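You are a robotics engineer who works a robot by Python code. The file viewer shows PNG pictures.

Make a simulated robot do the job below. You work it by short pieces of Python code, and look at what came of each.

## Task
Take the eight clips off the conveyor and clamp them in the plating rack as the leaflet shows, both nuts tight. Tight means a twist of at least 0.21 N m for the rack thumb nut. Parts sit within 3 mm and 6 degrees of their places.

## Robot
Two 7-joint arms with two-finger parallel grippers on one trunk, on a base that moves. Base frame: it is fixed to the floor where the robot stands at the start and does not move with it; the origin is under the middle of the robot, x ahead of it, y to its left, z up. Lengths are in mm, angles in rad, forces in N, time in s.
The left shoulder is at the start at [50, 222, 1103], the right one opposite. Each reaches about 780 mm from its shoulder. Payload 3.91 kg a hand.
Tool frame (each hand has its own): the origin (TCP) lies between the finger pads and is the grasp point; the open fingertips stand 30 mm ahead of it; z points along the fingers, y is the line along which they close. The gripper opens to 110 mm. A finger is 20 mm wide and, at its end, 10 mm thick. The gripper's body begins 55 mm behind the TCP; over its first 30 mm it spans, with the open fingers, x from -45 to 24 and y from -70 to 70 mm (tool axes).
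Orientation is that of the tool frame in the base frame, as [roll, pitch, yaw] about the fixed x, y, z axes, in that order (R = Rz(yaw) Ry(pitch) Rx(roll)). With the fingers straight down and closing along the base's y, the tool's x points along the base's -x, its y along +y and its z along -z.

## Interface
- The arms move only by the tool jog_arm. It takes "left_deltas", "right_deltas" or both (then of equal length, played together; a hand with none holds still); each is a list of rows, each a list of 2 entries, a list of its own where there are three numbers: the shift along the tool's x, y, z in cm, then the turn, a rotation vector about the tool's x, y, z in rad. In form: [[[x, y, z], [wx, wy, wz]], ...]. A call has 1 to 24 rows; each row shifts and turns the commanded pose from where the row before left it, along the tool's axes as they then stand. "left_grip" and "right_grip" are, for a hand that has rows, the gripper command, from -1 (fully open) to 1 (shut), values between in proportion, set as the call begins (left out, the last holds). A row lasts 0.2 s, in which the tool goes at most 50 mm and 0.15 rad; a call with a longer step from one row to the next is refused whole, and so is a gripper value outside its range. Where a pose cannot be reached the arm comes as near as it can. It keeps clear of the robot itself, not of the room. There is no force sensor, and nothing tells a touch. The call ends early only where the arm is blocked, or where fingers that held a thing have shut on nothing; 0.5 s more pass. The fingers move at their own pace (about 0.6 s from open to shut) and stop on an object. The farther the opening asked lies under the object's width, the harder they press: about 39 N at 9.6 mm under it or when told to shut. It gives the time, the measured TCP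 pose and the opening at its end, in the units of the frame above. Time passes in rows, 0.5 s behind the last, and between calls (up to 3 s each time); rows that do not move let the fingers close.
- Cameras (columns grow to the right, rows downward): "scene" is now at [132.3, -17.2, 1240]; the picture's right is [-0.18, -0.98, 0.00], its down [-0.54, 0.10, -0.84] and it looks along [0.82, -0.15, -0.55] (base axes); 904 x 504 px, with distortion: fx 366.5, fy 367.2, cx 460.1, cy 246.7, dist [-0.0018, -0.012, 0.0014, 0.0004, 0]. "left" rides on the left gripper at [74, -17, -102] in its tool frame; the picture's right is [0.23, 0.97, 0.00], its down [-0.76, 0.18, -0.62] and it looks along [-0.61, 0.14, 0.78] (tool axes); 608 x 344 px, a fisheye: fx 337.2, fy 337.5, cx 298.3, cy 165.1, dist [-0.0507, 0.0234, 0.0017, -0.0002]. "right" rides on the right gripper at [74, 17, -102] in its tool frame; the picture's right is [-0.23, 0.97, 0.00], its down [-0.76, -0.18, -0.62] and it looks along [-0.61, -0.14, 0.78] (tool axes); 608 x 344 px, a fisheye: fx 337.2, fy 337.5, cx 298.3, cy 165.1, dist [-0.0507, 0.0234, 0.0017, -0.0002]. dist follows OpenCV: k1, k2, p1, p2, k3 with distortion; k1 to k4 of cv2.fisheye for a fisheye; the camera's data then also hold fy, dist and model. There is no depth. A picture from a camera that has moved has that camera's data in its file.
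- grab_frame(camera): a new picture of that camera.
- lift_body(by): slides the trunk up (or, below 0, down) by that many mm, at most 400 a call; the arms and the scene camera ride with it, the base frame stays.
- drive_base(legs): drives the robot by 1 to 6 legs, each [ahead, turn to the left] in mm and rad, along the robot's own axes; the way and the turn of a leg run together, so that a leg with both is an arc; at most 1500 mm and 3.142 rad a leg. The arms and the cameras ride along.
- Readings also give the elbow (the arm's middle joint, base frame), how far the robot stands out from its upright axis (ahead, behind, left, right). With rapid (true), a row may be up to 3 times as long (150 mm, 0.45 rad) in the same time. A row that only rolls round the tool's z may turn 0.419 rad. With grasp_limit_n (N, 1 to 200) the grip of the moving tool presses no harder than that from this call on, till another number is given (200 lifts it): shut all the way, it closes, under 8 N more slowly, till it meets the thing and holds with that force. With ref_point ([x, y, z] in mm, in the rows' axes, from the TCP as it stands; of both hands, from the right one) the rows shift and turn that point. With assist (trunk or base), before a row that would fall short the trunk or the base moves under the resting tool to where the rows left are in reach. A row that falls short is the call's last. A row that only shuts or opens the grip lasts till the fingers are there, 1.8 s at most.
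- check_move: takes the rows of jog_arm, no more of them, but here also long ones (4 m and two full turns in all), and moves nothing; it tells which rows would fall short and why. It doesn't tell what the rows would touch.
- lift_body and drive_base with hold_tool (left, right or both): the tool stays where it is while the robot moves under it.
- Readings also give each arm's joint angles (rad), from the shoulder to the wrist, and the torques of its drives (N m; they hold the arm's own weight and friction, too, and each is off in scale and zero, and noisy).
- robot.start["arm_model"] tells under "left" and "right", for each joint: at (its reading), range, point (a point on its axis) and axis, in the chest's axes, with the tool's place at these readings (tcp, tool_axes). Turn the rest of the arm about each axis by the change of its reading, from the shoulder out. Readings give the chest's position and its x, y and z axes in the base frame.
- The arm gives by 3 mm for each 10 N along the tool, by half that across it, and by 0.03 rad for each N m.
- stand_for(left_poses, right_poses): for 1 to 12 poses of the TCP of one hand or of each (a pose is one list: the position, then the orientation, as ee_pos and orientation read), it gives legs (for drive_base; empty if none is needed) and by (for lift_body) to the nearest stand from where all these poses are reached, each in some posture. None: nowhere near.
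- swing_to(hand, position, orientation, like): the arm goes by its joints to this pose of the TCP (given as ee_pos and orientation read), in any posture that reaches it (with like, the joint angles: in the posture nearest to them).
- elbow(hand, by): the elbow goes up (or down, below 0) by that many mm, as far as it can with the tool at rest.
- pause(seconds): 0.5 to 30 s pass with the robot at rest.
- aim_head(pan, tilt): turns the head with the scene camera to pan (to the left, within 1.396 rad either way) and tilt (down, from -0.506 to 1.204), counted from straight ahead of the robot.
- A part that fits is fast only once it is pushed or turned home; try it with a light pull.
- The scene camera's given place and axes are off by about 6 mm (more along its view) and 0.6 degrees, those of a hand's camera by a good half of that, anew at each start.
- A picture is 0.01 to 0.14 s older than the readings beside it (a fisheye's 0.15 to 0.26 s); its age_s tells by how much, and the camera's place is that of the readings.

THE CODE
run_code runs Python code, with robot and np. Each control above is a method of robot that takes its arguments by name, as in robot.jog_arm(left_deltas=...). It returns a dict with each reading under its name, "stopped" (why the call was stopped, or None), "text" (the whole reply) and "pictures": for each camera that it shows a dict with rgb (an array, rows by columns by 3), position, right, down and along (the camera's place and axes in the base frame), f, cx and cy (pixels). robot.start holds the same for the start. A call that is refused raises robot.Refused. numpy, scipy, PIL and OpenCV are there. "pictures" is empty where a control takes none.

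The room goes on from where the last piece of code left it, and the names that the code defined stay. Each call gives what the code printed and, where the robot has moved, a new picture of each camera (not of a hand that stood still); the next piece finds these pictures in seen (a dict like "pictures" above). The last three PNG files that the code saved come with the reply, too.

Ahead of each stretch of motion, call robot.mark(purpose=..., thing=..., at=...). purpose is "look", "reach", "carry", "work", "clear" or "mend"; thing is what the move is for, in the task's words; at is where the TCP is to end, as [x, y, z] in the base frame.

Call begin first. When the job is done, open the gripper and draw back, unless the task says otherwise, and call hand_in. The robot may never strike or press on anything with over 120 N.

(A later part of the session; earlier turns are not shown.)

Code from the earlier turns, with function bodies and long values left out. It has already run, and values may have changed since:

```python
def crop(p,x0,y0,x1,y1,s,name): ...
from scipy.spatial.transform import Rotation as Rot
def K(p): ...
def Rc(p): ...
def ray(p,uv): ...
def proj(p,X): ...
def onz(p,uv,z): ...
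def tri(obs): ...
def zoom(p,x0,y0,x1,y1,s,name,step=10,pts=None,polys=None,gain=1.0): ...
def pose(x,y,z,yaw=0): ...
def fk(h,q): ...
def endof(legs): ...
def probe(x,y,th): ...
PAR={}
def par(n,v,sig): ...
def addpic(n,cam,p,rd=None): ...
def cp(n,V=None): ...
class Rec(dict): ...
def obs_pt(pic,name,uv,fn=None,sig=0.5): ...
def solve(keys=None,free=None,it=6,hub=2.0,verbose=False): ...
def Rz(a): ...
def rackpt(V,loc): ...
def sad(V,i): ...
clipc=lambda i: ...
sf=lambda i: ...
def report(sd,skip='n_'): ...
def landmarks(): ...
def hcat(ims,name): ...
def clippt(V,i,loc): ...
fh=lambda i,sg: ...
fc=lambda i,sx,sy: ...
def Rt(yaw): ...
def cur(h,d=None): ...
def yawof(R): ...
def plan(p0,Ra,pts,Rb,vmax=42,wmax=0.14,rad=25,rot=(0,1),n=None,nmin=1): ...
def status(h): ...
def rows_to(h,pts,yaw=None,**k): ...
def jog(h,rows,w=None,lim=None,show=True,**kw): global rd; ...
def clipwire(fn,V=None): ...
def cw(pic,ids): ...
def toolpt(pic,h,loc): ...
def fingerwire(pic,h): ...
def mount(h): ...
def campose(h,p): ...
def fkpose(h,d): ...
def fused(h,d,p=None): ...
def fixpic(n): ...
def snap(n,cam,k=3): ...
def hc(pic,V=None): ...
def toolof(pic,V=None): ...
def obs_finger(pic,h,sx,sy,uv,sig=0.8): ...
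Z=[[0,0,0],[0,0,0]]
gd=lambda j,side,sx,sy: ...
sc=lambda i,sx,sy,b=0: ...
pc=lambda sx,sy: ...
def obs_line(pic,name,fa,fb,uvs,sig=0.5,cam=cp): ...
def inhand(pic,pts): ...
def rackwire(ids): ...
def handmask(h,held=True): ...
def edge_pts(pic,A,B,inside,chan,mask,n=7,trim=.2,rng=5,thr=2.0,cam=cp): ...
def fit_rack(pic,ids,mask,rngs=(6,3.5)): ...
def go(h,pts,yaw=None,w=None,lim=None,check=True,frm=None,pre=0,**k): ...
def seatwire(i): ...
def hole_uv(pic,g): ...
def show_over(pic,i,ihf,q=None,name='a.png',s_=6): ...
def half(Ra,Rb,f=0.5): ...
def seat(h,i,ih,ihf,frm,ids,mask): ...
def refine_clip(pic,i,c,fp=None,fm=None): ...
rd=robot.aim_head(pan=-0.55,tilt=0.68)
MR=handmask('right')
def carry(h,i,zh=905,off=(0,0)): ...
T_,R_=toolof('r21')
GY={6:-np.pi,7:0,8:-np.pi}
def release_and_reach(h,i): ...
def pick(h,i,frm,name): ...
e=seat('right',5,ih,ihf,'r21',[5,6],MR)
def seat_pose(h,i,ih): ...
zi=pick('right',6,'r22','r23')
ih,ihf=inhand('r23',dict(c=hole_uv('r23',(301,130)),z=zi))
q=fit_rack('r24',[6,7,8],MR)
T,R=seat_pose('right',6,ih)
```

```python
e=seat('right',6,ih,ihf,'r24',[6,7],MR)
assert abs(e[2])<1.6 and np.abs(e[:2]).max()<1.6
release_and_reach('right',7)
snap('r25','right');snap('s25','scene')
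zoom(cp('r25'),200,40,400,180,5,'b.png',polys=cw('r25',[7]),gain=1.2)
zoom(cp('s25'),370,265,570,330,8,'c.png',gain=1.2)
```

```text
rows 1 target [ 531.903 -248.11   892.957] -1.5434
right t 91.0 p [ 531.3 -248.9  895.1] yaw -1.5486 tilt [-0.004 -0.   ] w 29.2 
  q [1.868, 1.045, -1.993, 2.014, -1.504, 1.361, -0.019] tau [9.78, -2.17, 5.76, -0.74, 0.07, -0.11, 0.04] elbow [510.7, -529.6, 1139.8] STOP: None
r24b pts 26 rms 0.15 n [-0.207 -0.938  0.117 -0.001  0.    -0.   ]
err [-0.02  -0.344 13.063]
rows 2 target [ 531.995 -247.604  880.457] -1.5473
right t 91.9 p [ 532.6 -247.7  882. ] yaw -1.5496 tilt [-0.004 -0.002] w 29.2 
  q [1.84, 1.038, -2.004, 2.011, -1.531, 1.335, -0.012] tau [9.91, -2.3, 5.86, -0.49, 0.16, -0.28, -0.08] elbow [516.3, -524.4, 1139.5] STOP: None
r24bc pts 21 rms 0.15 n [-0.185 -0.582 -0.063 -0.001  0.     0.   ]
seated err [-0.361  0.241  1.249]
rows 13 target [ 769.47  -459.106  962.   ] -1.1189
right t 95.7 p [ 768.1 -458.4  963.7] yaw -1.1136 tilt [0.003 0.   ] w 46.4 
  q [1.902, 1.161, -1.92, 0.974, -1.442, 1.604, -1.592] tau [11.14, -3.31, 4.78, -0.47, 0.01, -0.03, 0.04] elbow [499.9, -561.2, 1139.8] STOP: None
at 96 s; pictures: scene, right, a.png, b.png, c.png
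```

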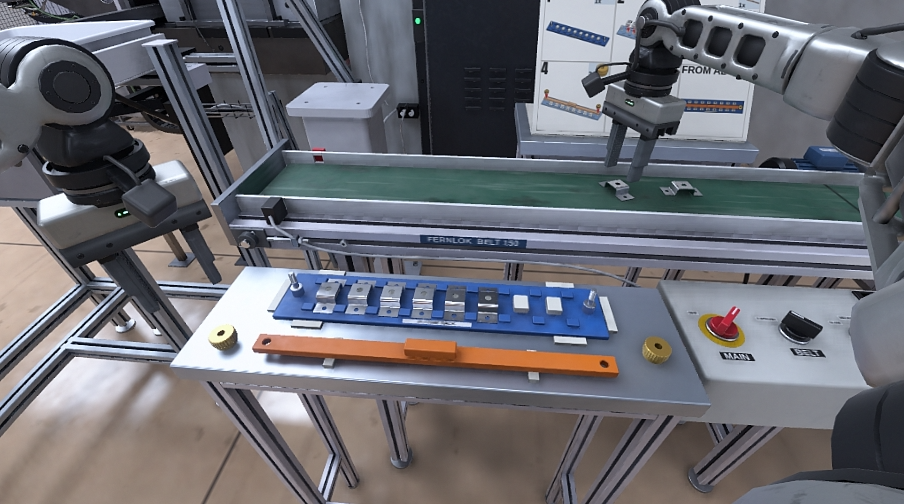

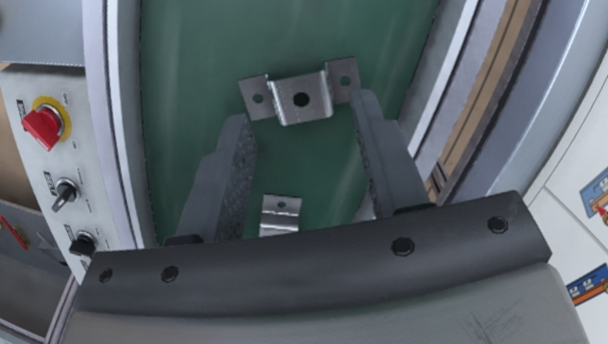

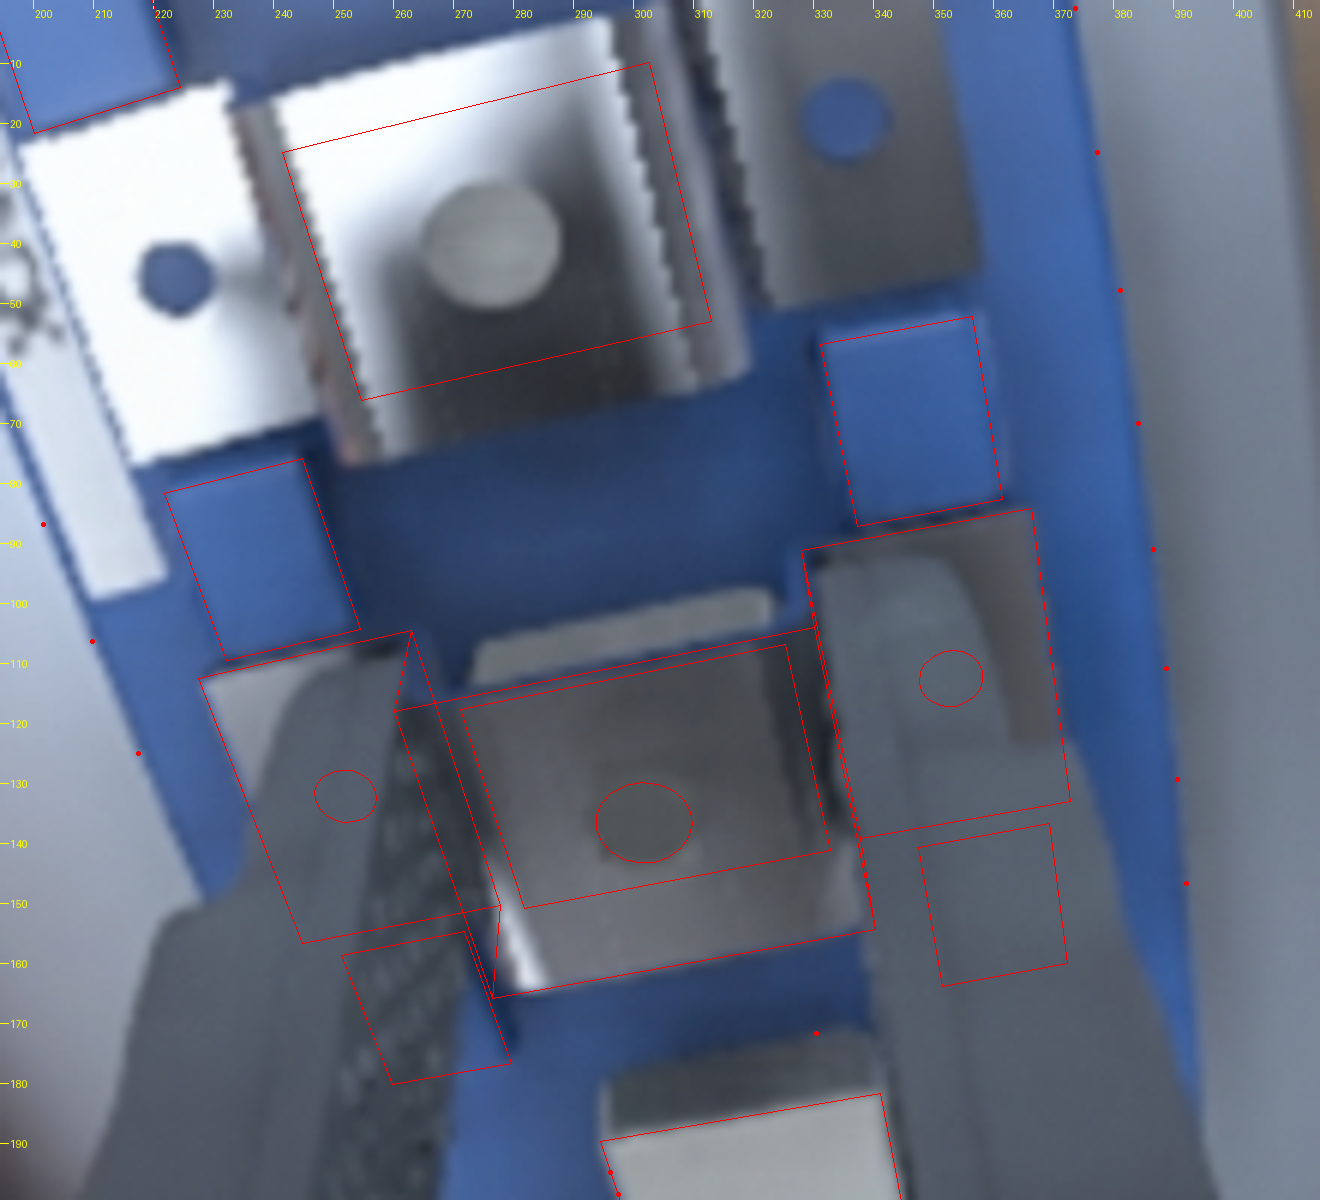

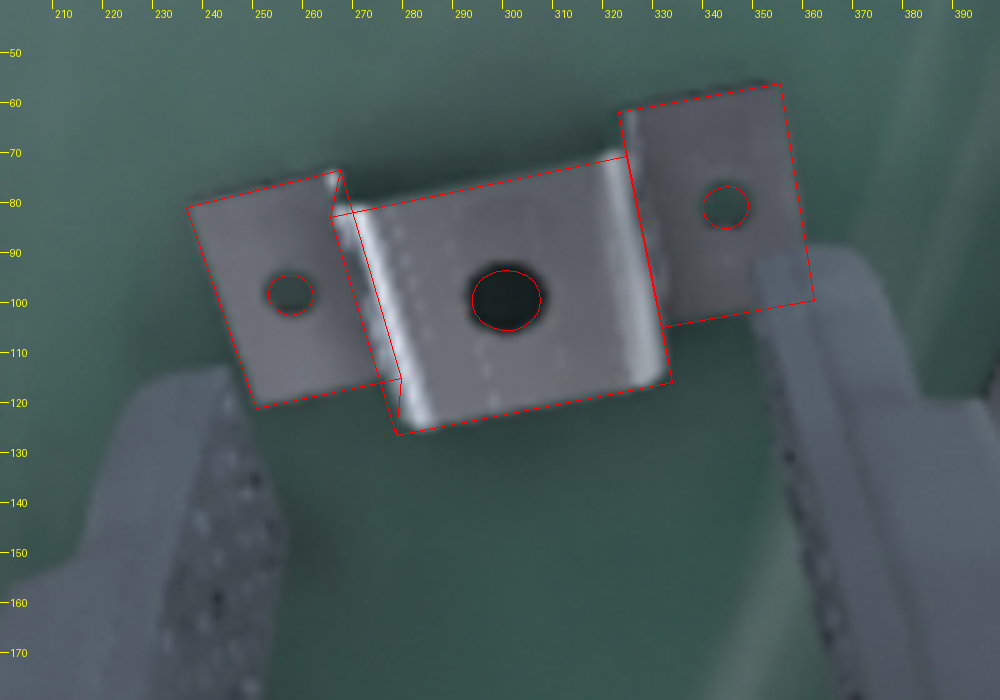

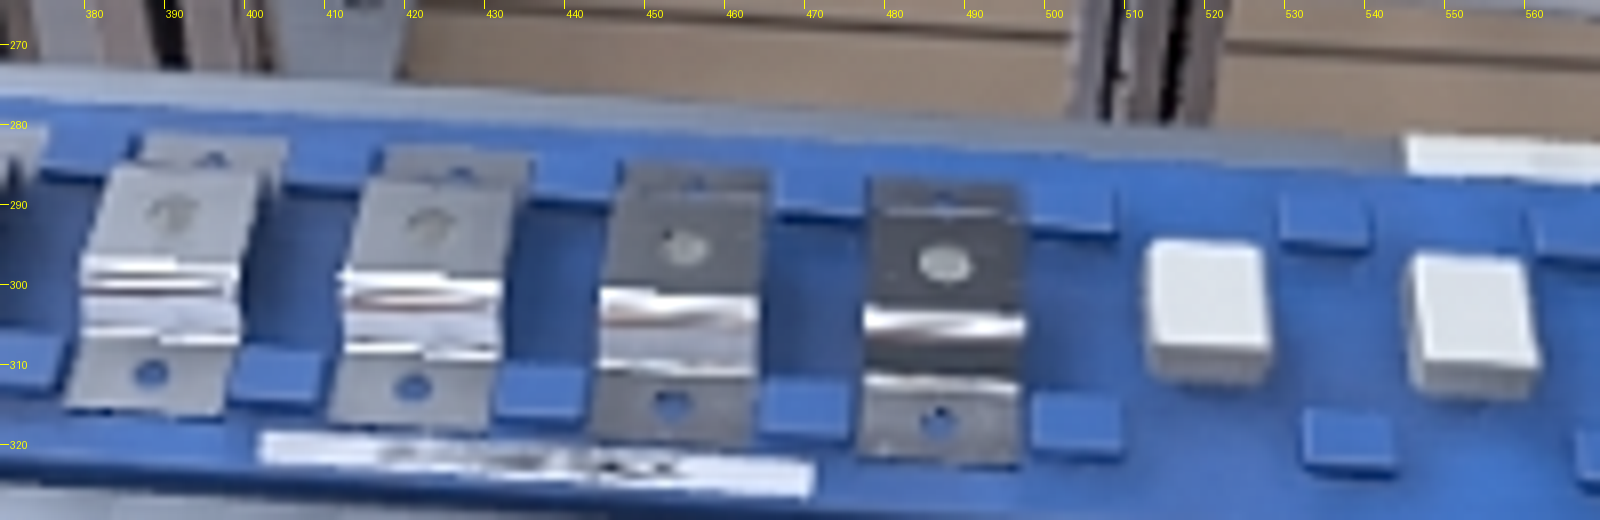

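```python
obs_pt('r25','fh81',(281.7,204.2),fh(8,1),.8)
refine_clip('r25',7,(301,99),(344.8,80.6),(257.7,98.2))
zi=pick('right',7,'r25','r26')
ih,ihf=inhand('r26',dict(c=hole_uv('r26',(301,131)),z=zi))
carry('right',7,zh=879+zi,off=ih[:2])
snap('r27','right');q=fit_rack('r27',[7,8],MR);T,R=seat_pose('right',7,ih);print(T,toolof('r27')[0]-T)
show_over('r27',7,ihf,q,s_=5);zoom(cp('r26'),210,60,390,170,4,'b.png',polys=[proj(hc('r26'),o) for o in clipwire(ihf)])
```

```text
[ 769.409 -459.059   -1.118] [912.807] [-0.845 -1.44  -2.152 -0.006  0.002  0.005] [-0.06   0.21   0.087  0.     0.    -0.   ]
rows 3 target [ 769.331 -459.025  933.307] -1.1173
right t 96.6 p [ 768.4 -458.4  934. ] yaw -1.1176 tilt [ 0.005 -0.001] w 46.4 
  q [1.836, 1.176, -1.923, 0.998, -1.431, 1.532, -1.58] tau [10.5, -2.7, 5.01, -0.74, 0.1, -0.04, -0.04] elbow [499.0, -565.0, 1130.1] STOP: None
right t 97.8 p [ 768.4 -458.3  934. ] yaw -1.1176 tilt [ 0.006 -0.   ] w 29.2 
  q [1.836, 1.176, -1.923, 1.0, -1.431, 1.532, -1.58] tau [10.47, -3.18, 4.99, -0.7, 0.1, -0.08, 0.0] elbow [497.6, -565.4, 1131.4] STOP: None
hole [301.572 133.001] [16.2 19.2]
inhand [-1.788 -0.165 21.606  0.     0.     0.   ] [-0.  0.  0.  0.  0.  0.]
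rows 12 target [ 533.094 -292.511  900.606] -1.5457
right t 100.7 p [ 534.1 -291.4  900.6] yaw -1.5436 tilt [-0.004  0.004] w 29.2 
  q [1.883, 1.213, -1.979, 2.089, -1.527, 1.414, -0.105] tau [9.22, -1.76, 5.51, -0.58, 0.11, 0.02, -0.05] elbow [493.6, -572.8, 1135.3] STOP: None
r27 pts 25 rms 0.15 n [ 0.012 -0.307  0.151 -0.    -0.     0.   ]
[ 533.094 -292.511  882.295] [ 0.973  1.564 18.058]
at 101 s; pictures: scene, right, a.png, b.png
```

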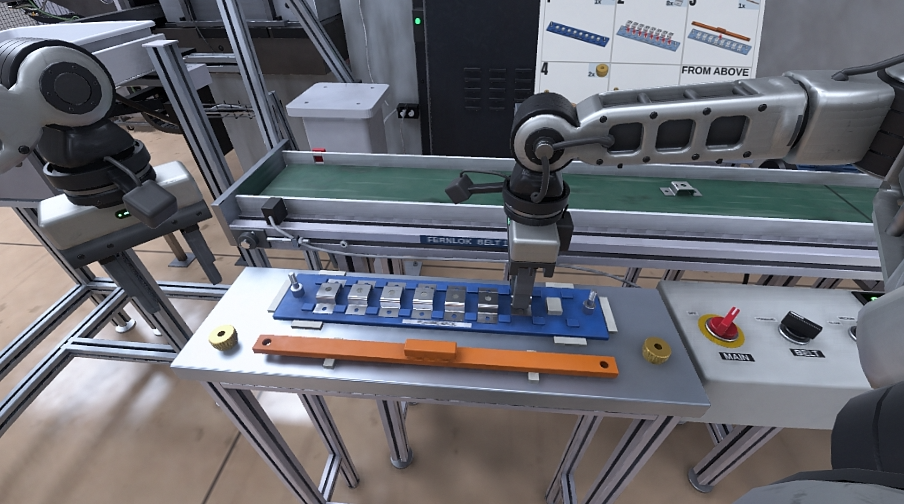

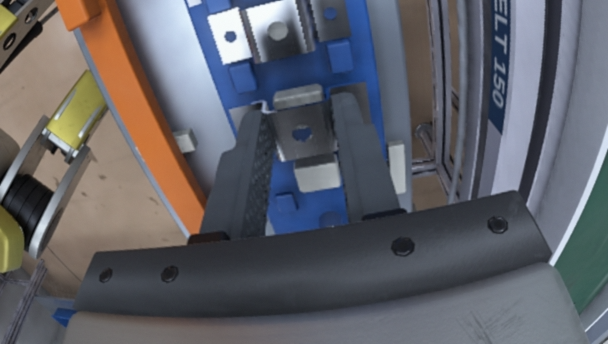

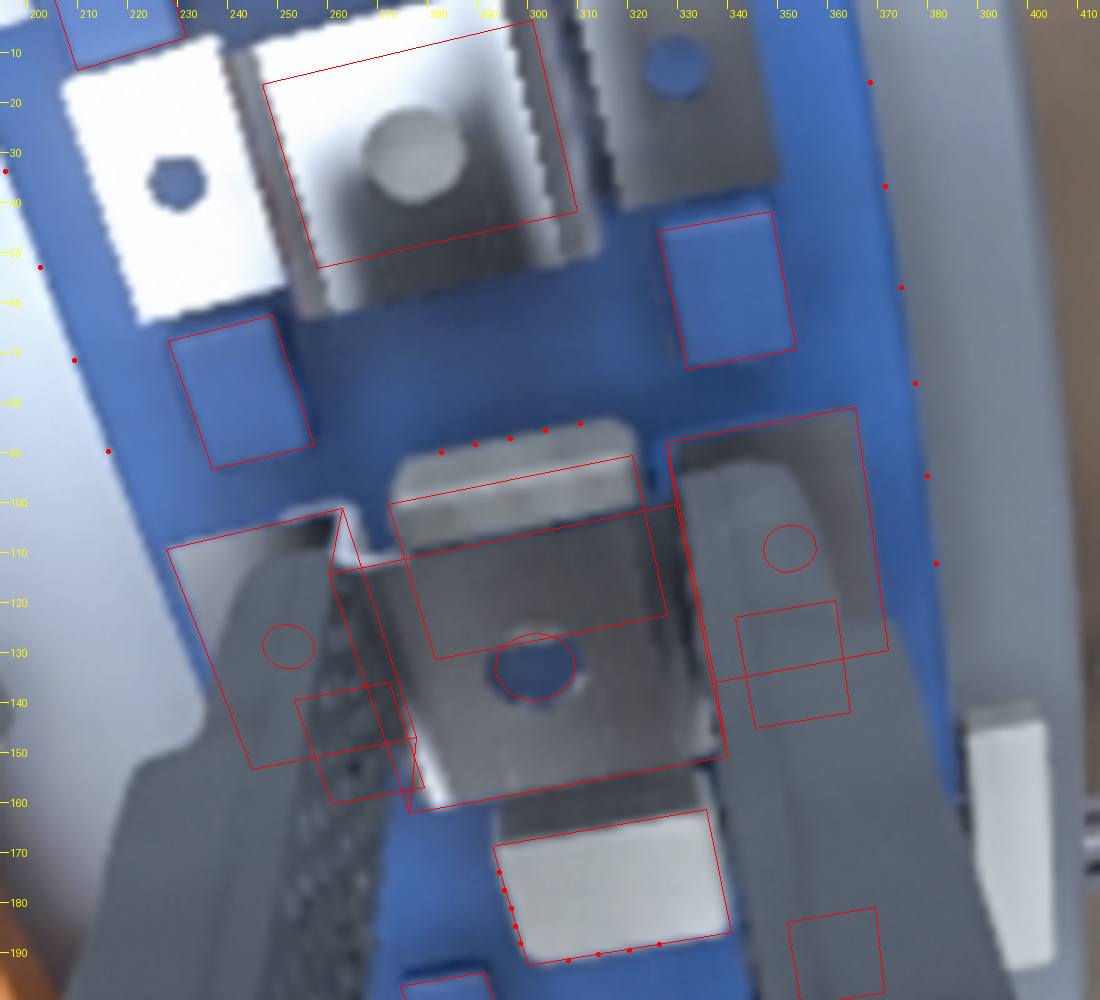

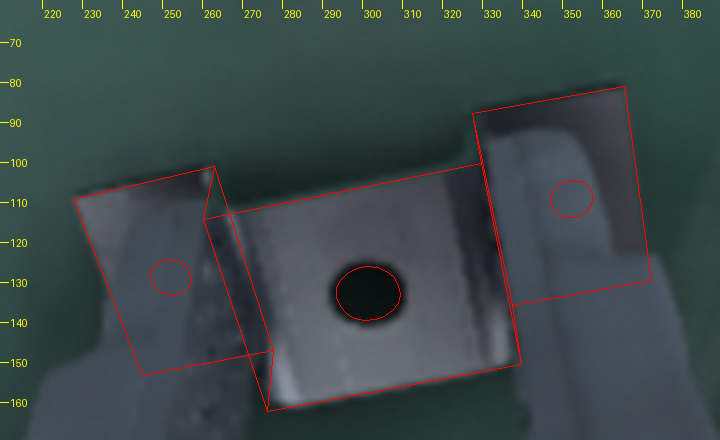

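```python
e=seat('right',7,ih,ihf,'r27',[7,8],MR)
assert abs(e[2])<1.8 and np.abs(e[:2]).max()<1.6
release_and_reach('right',8)
snap('r28','right');snap('s28','scene')
zoom(cp('r28'),200,40,400,180,5,'b.png',polys=cw('r28',[8]),gain=1.2)
zoom(cp('s28'),420,270,620,335,8,'c.png',gain=1.2)
```

```text
rows 1 target [ 533.288 -292.198  894.795] -1.5444
right t 101.4 p [ 533.8 -291.7  894.2] yaw -1.5456 tilt [-0.003 -0.005] w 29.2 
  q [1.871, 1.21, -1.986, 2.091, -1.543, 1.407, -0.098] tau [8.79, -1.85, 5.53, -0.31, 0.09, -0.02, -0.03] elbow [493.3, -572.2, 1132.2] STOP: None
r27b pts 26 rms 0.24 n [-0.436 -0.046  0.472 -0.     0.     0.   ]
err [ 0.653  0.266 12.021]
rows 2 target [ 533.224 -292.458  882.295] -1.5450
right t 102.2 p [ 533.9 -292.1  883.6] yaw -1.5456 tilt [-0.003 -0.005] w 29.2 
  q [1.841, 1.208, -1.997, 2.087, -1.569, 1.379, -0.094] tau [8.49, -2.03, 5.31, 0.07, -0.04, -0.12, 0.08] elbow [491.9, -572.9, 1128.5] STOP: None
r27bc pts 19 rms 0.18 n [-0.564  0.308 -0.094  0.     0.001  0.   ]
seated err [0.286 0.091 1.065]
rows 14 target [ 776.592 -570.864  962.   ] -3.1271
right t 106.2 p [ 772.8 -574.4  963.9] yaw -3.1316 tilt [-0.     0.004] w 46.2 
  q [1.929, 1.26, -1.941, 0.742, -1.473, 1.63, 0.098] tau [9.3, -4.57, 4.15, -0.4, 0.0, -0.14, 0.05] elbow [487.6, -586.2, 1133.1] STOP: None
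at 106 s; pictures: scene, right, a.png, b.png, c.png
```

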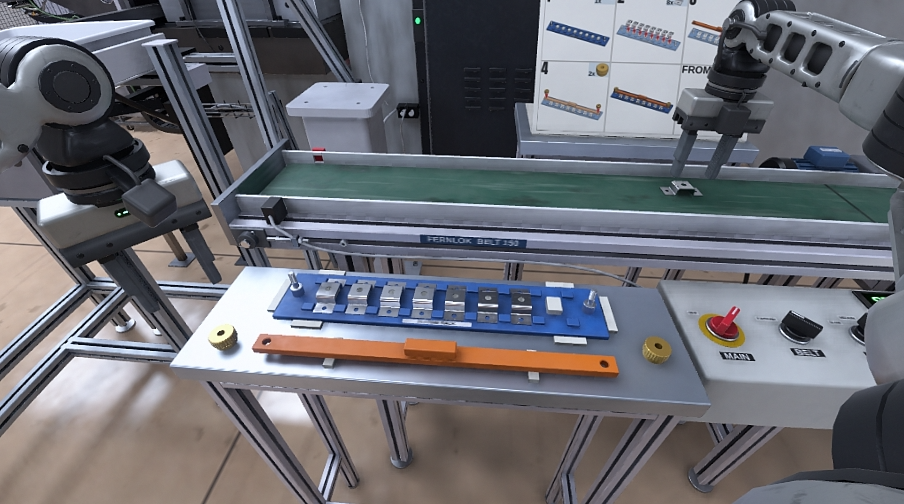

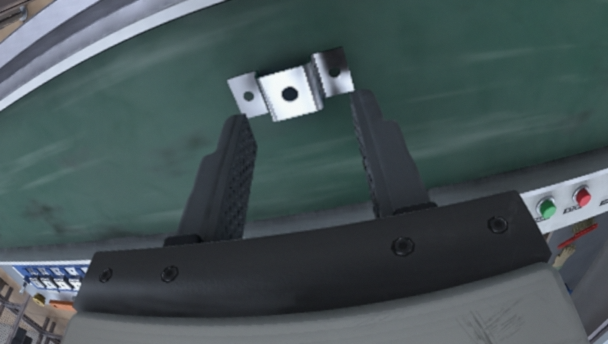

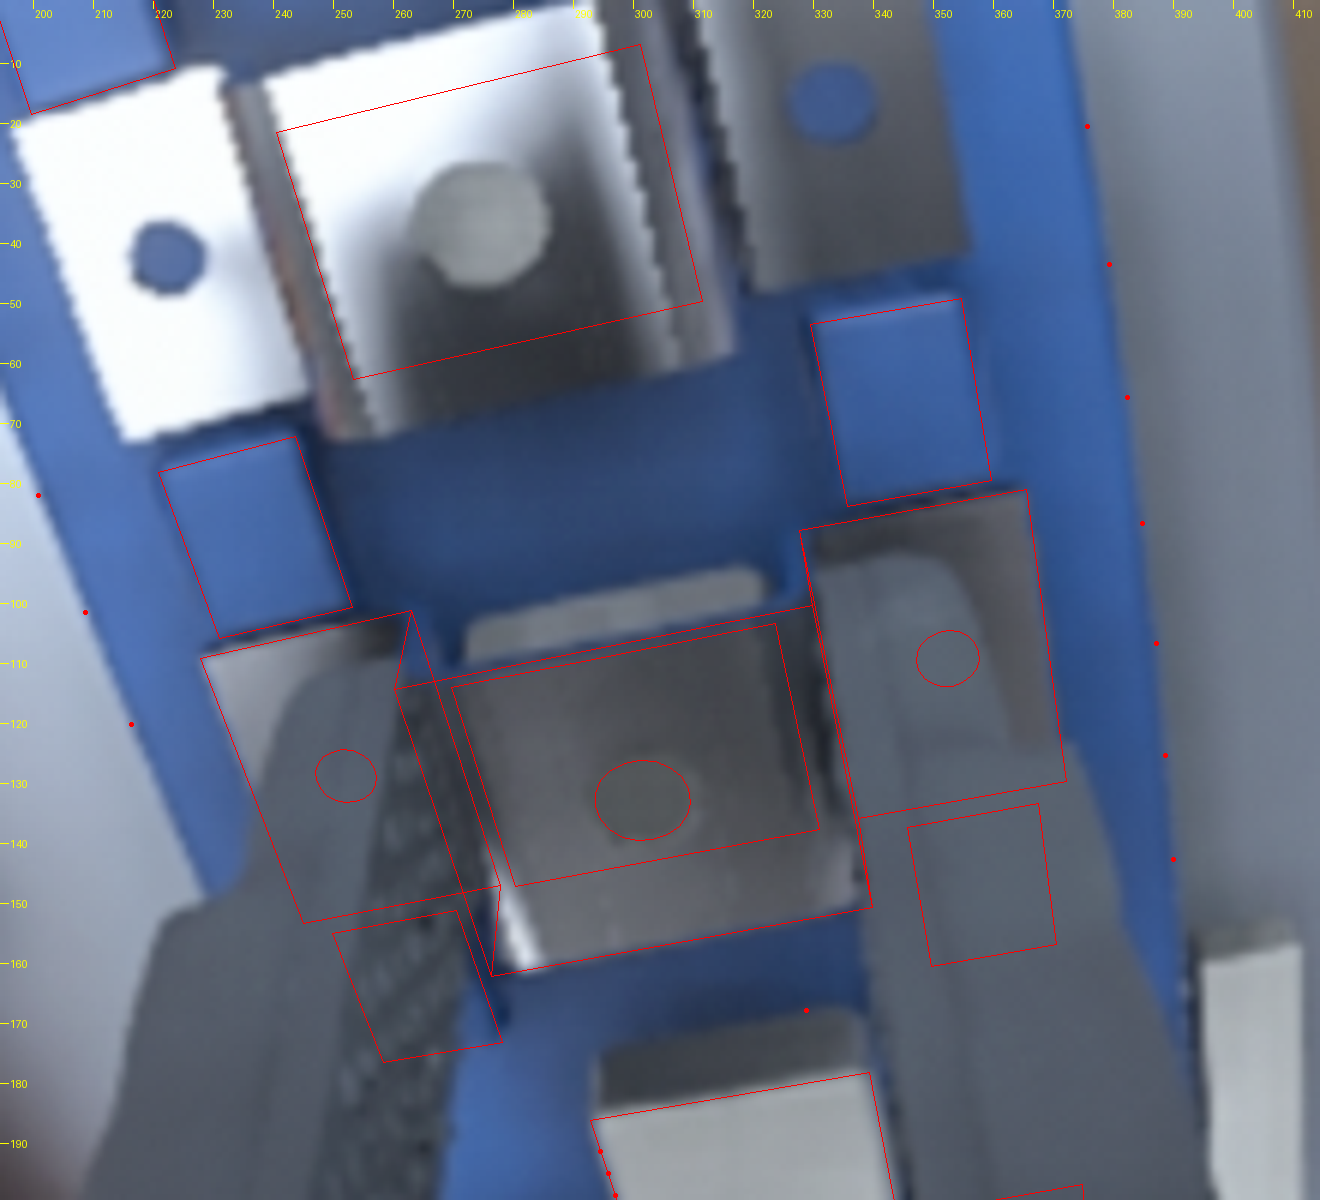

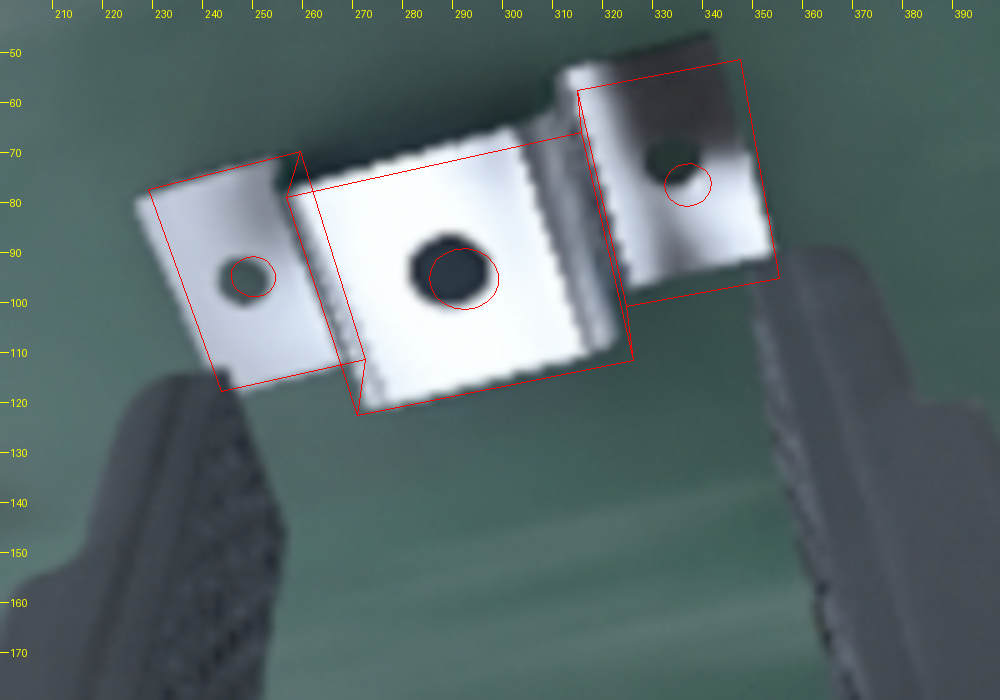

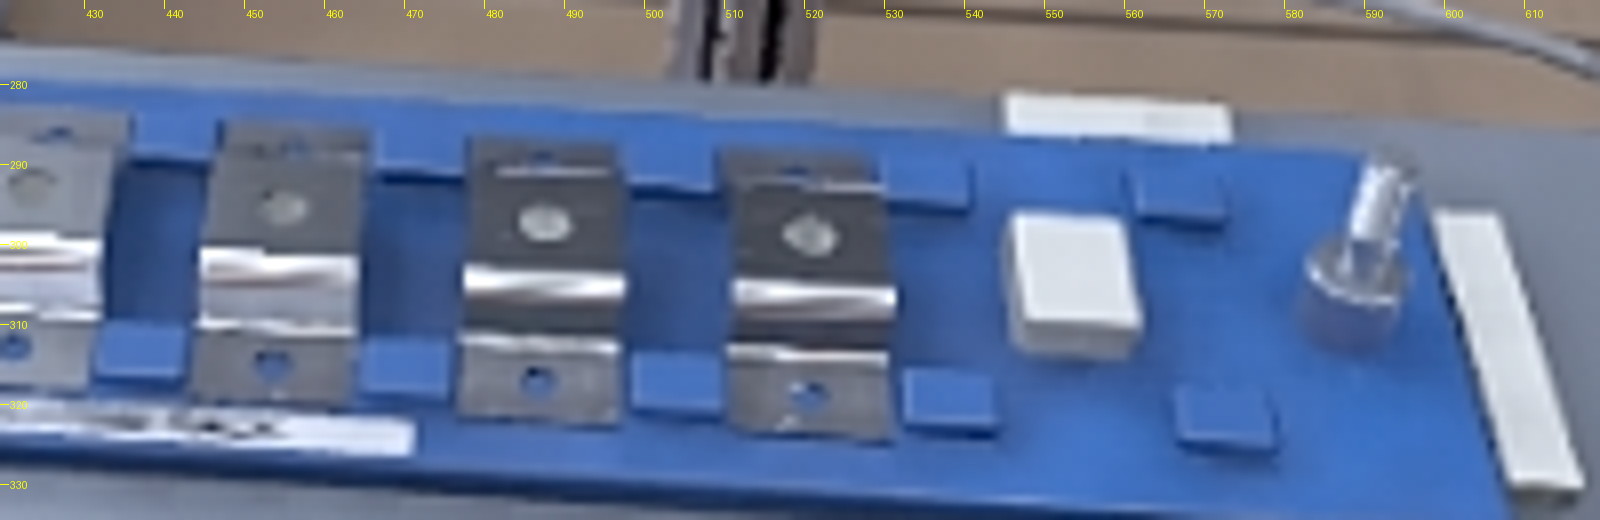

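```python
refine_clip('r28',8,(289.5,93.6),(248.3,95.8),(334,71.9))
zi=pick('right',8,'r28','r29')
ih,ihf=inhand('r29',dict(c=hole_uv('r29',(301,133)),z=zi))
carry('right',8,zh=880+zi,off=ih[:2])
snap('r30','right');q=fit_rack('r30',[8],MR);T,R=seat_pose('right',8,ih);print(T,toolof('r30')[0]-T)
show_over('r30',8,ihf,q,s_=6);zoom(cp('r29'),210,60,390,170,4,'b.png',polys=[proj(hc('r29'),o) for o in clipwire(ihf)])
```

```text
[ 777.666 -570.282    0.08 ] [912.873] [-0.804 -1.478 -2.06  -0.005  0.002  0.005] [ 0.438  0.068  0.108  0.    -0.001 -0.   ]
rows 3 target [ 776.413 -571.821  933.373] -3.0824
right t 107.1 p [ 778.  -570.2  932.7] yaw -3.0866 tilt [0.003 0.004] w 46.2 
  q [1.829, 1.248, -1.937, 0.73, -1.421, 1.55, 0.051] tau [8.52, -3.73, 3.72, -0.95, 0.14, -0.21, -0.04] elbow [491.7, -581.3, 1128.1] STOP: None
right t 108.4 p [ 778.  -570.1  932.8] yaw -3.0796 tilt [ 0.001 -0.002] w 29.3 
  q [1.831, 1.25, -1.939, 0.735, -1.426, 1.55, 0.051] tau [8.55, -2.98, 3.35, -0.33, 0.2, -0.12, 0.05] elbow [491.7, -581.3, 1128.1] STOP: None
hole [300.744 132.188] [16.6 20. ]
inhand [-0.184 -0.104 19.821  0.     0.     0.   ] [0. 0. 0. 0. 0. 0.]
rows 13 target [ 534.322 -338.     899.821] -1.5454
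right t 111.5 p [ 532.3 -335.7  899.1] yaw -1.5406 tilt [0.003 0.006] w 29.3 
  q [1.82, 1.393, -1.908, 2.168, -1.588, 1.464, -0.188] tau [6.89, -1.92, 5.72, -0.22, 0.2, -0.15, -0.01] elbow [467.1, -614.6, 1119.3] STOP: None
r30 pts 17 rms 0.51 n [-1.055 -0.628  0.179 -0.001  0.001 -0.   ]
[ 534.322 -338.     880.538] [-2.937  2.289 17.922]
at 111 s; pictures: scene, right, a.png, b.png
```

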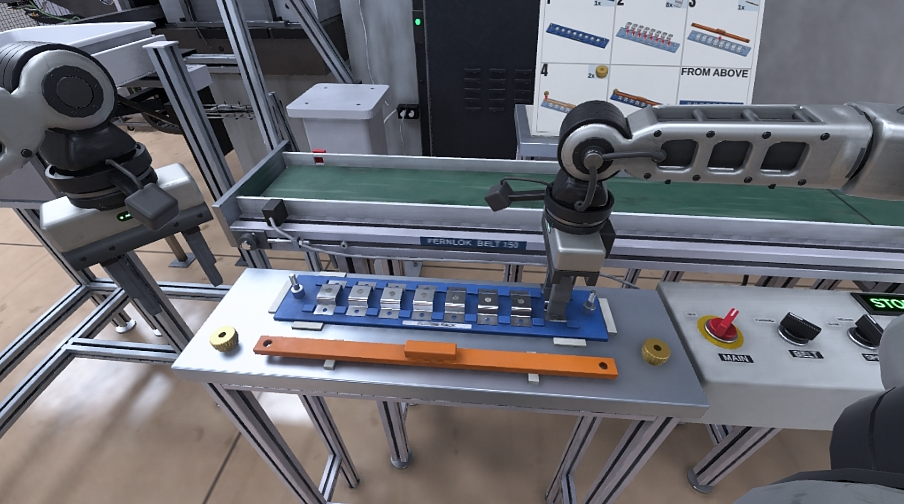

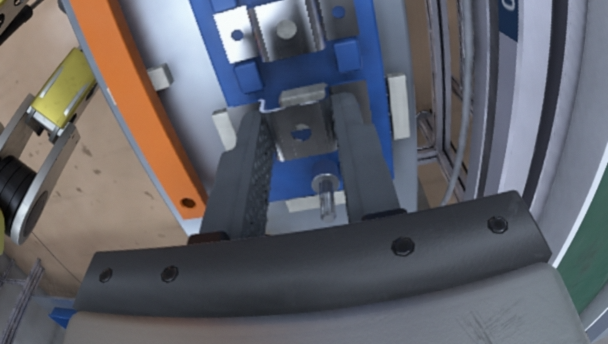

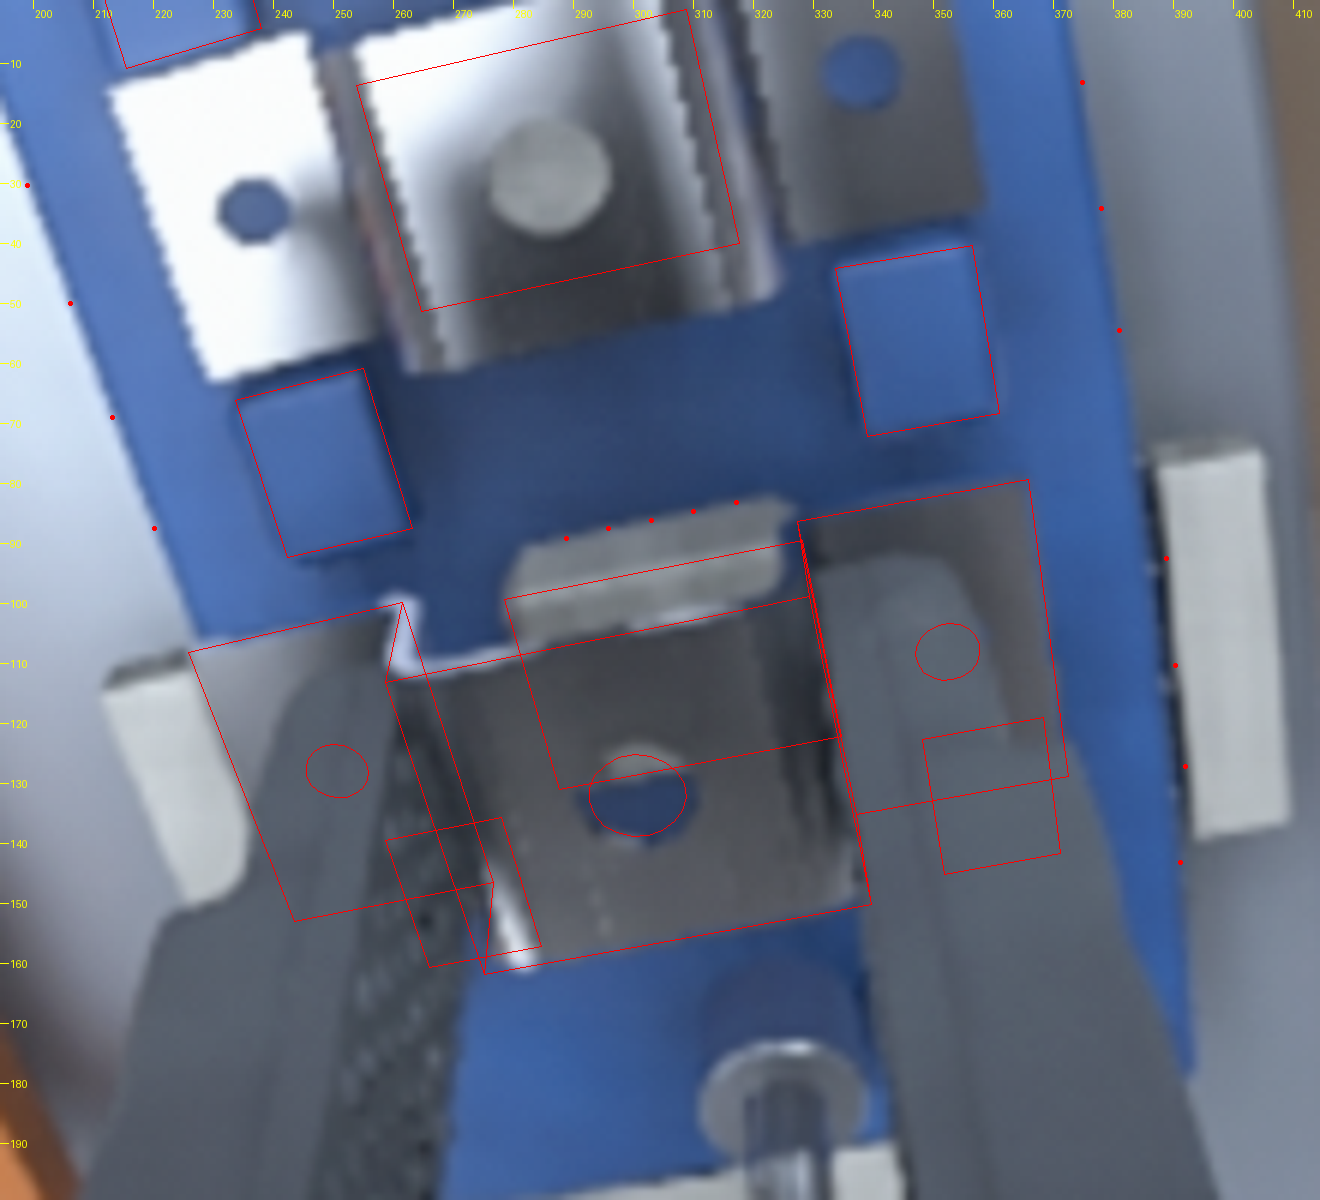

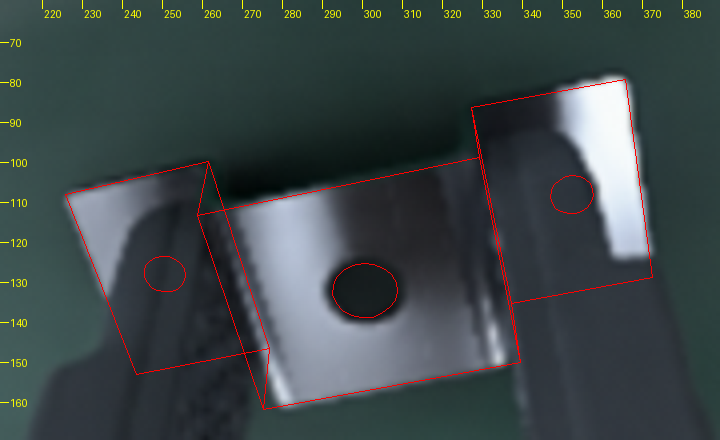

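```python
MR2=MR.copy();MR2[68:165,378:420]=1
q=fit_rack('r30',[8],MR2);print(toolof('r30')[0]-T)
e=seat('right',8,ih,ihf,'r30',[8],MR2)
snap('s31','scene');print(rd['chest position'],rd['left_ee_pos'])
zoom(cp('s31'),380,330,480,375,14,'b.png')
zoom(cp('r21'),60,0,220,200,6,'c.png')
```

```text
r30 pts 13 rms 0.20 n [-0.709 -0.623 -0.072 -0.001  0.001  0.   ]
[-2.486  2.361 18.116]
rows 1 target [ 533.824 -337.527  893.038] -1.5432
right t 112.0 p [ 534.5 -339.3  895. ] yaw -1.5476 tilt [ 0.003 -0.003] w 29.3 
  q [1.808, 1.398, -1.915, 2.162, -1.602, 1.459, -0.19] tau [7.5, -1.48, 5.61, -0.09, 0.13, 0.05, -0.02] elbow [466.0, -616.6, 1116.4] STOP: None
r30b pts 13 rms 0.29 n [-1.583 -1.58  -0.232 -0.002  0.002  0.001]
err [-1.068 -0.141 12.869]
rows 2 target [ 534.108 -338.028  880.538] -1.5471
right t 112.9 p [ 534.9 -337.9  880.6] yaw -1.5506 tilt [-0.007 -0.003] w 29.3 
  q [1.78, 1.388, -1.927, 2.142, -1.613, 1.428, -0.199] tau [7.58, -1.97, 5.68, -1.46, -0.82, -0.41, -0.03] elbow [467.2, -614.5, 1114.1] STOP: None
r30bc pts 10 rms 0.27 n [-0.19   0.072 -0.01   0.     0.     0.   ]
seated err [ 0.797 -0.875  1.407]
[63.0, -280.2, 1106.3] [436.3, 80.7, 963.0]
at 113 s; pictures: scene, right, a.png, b.png, c.png
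```

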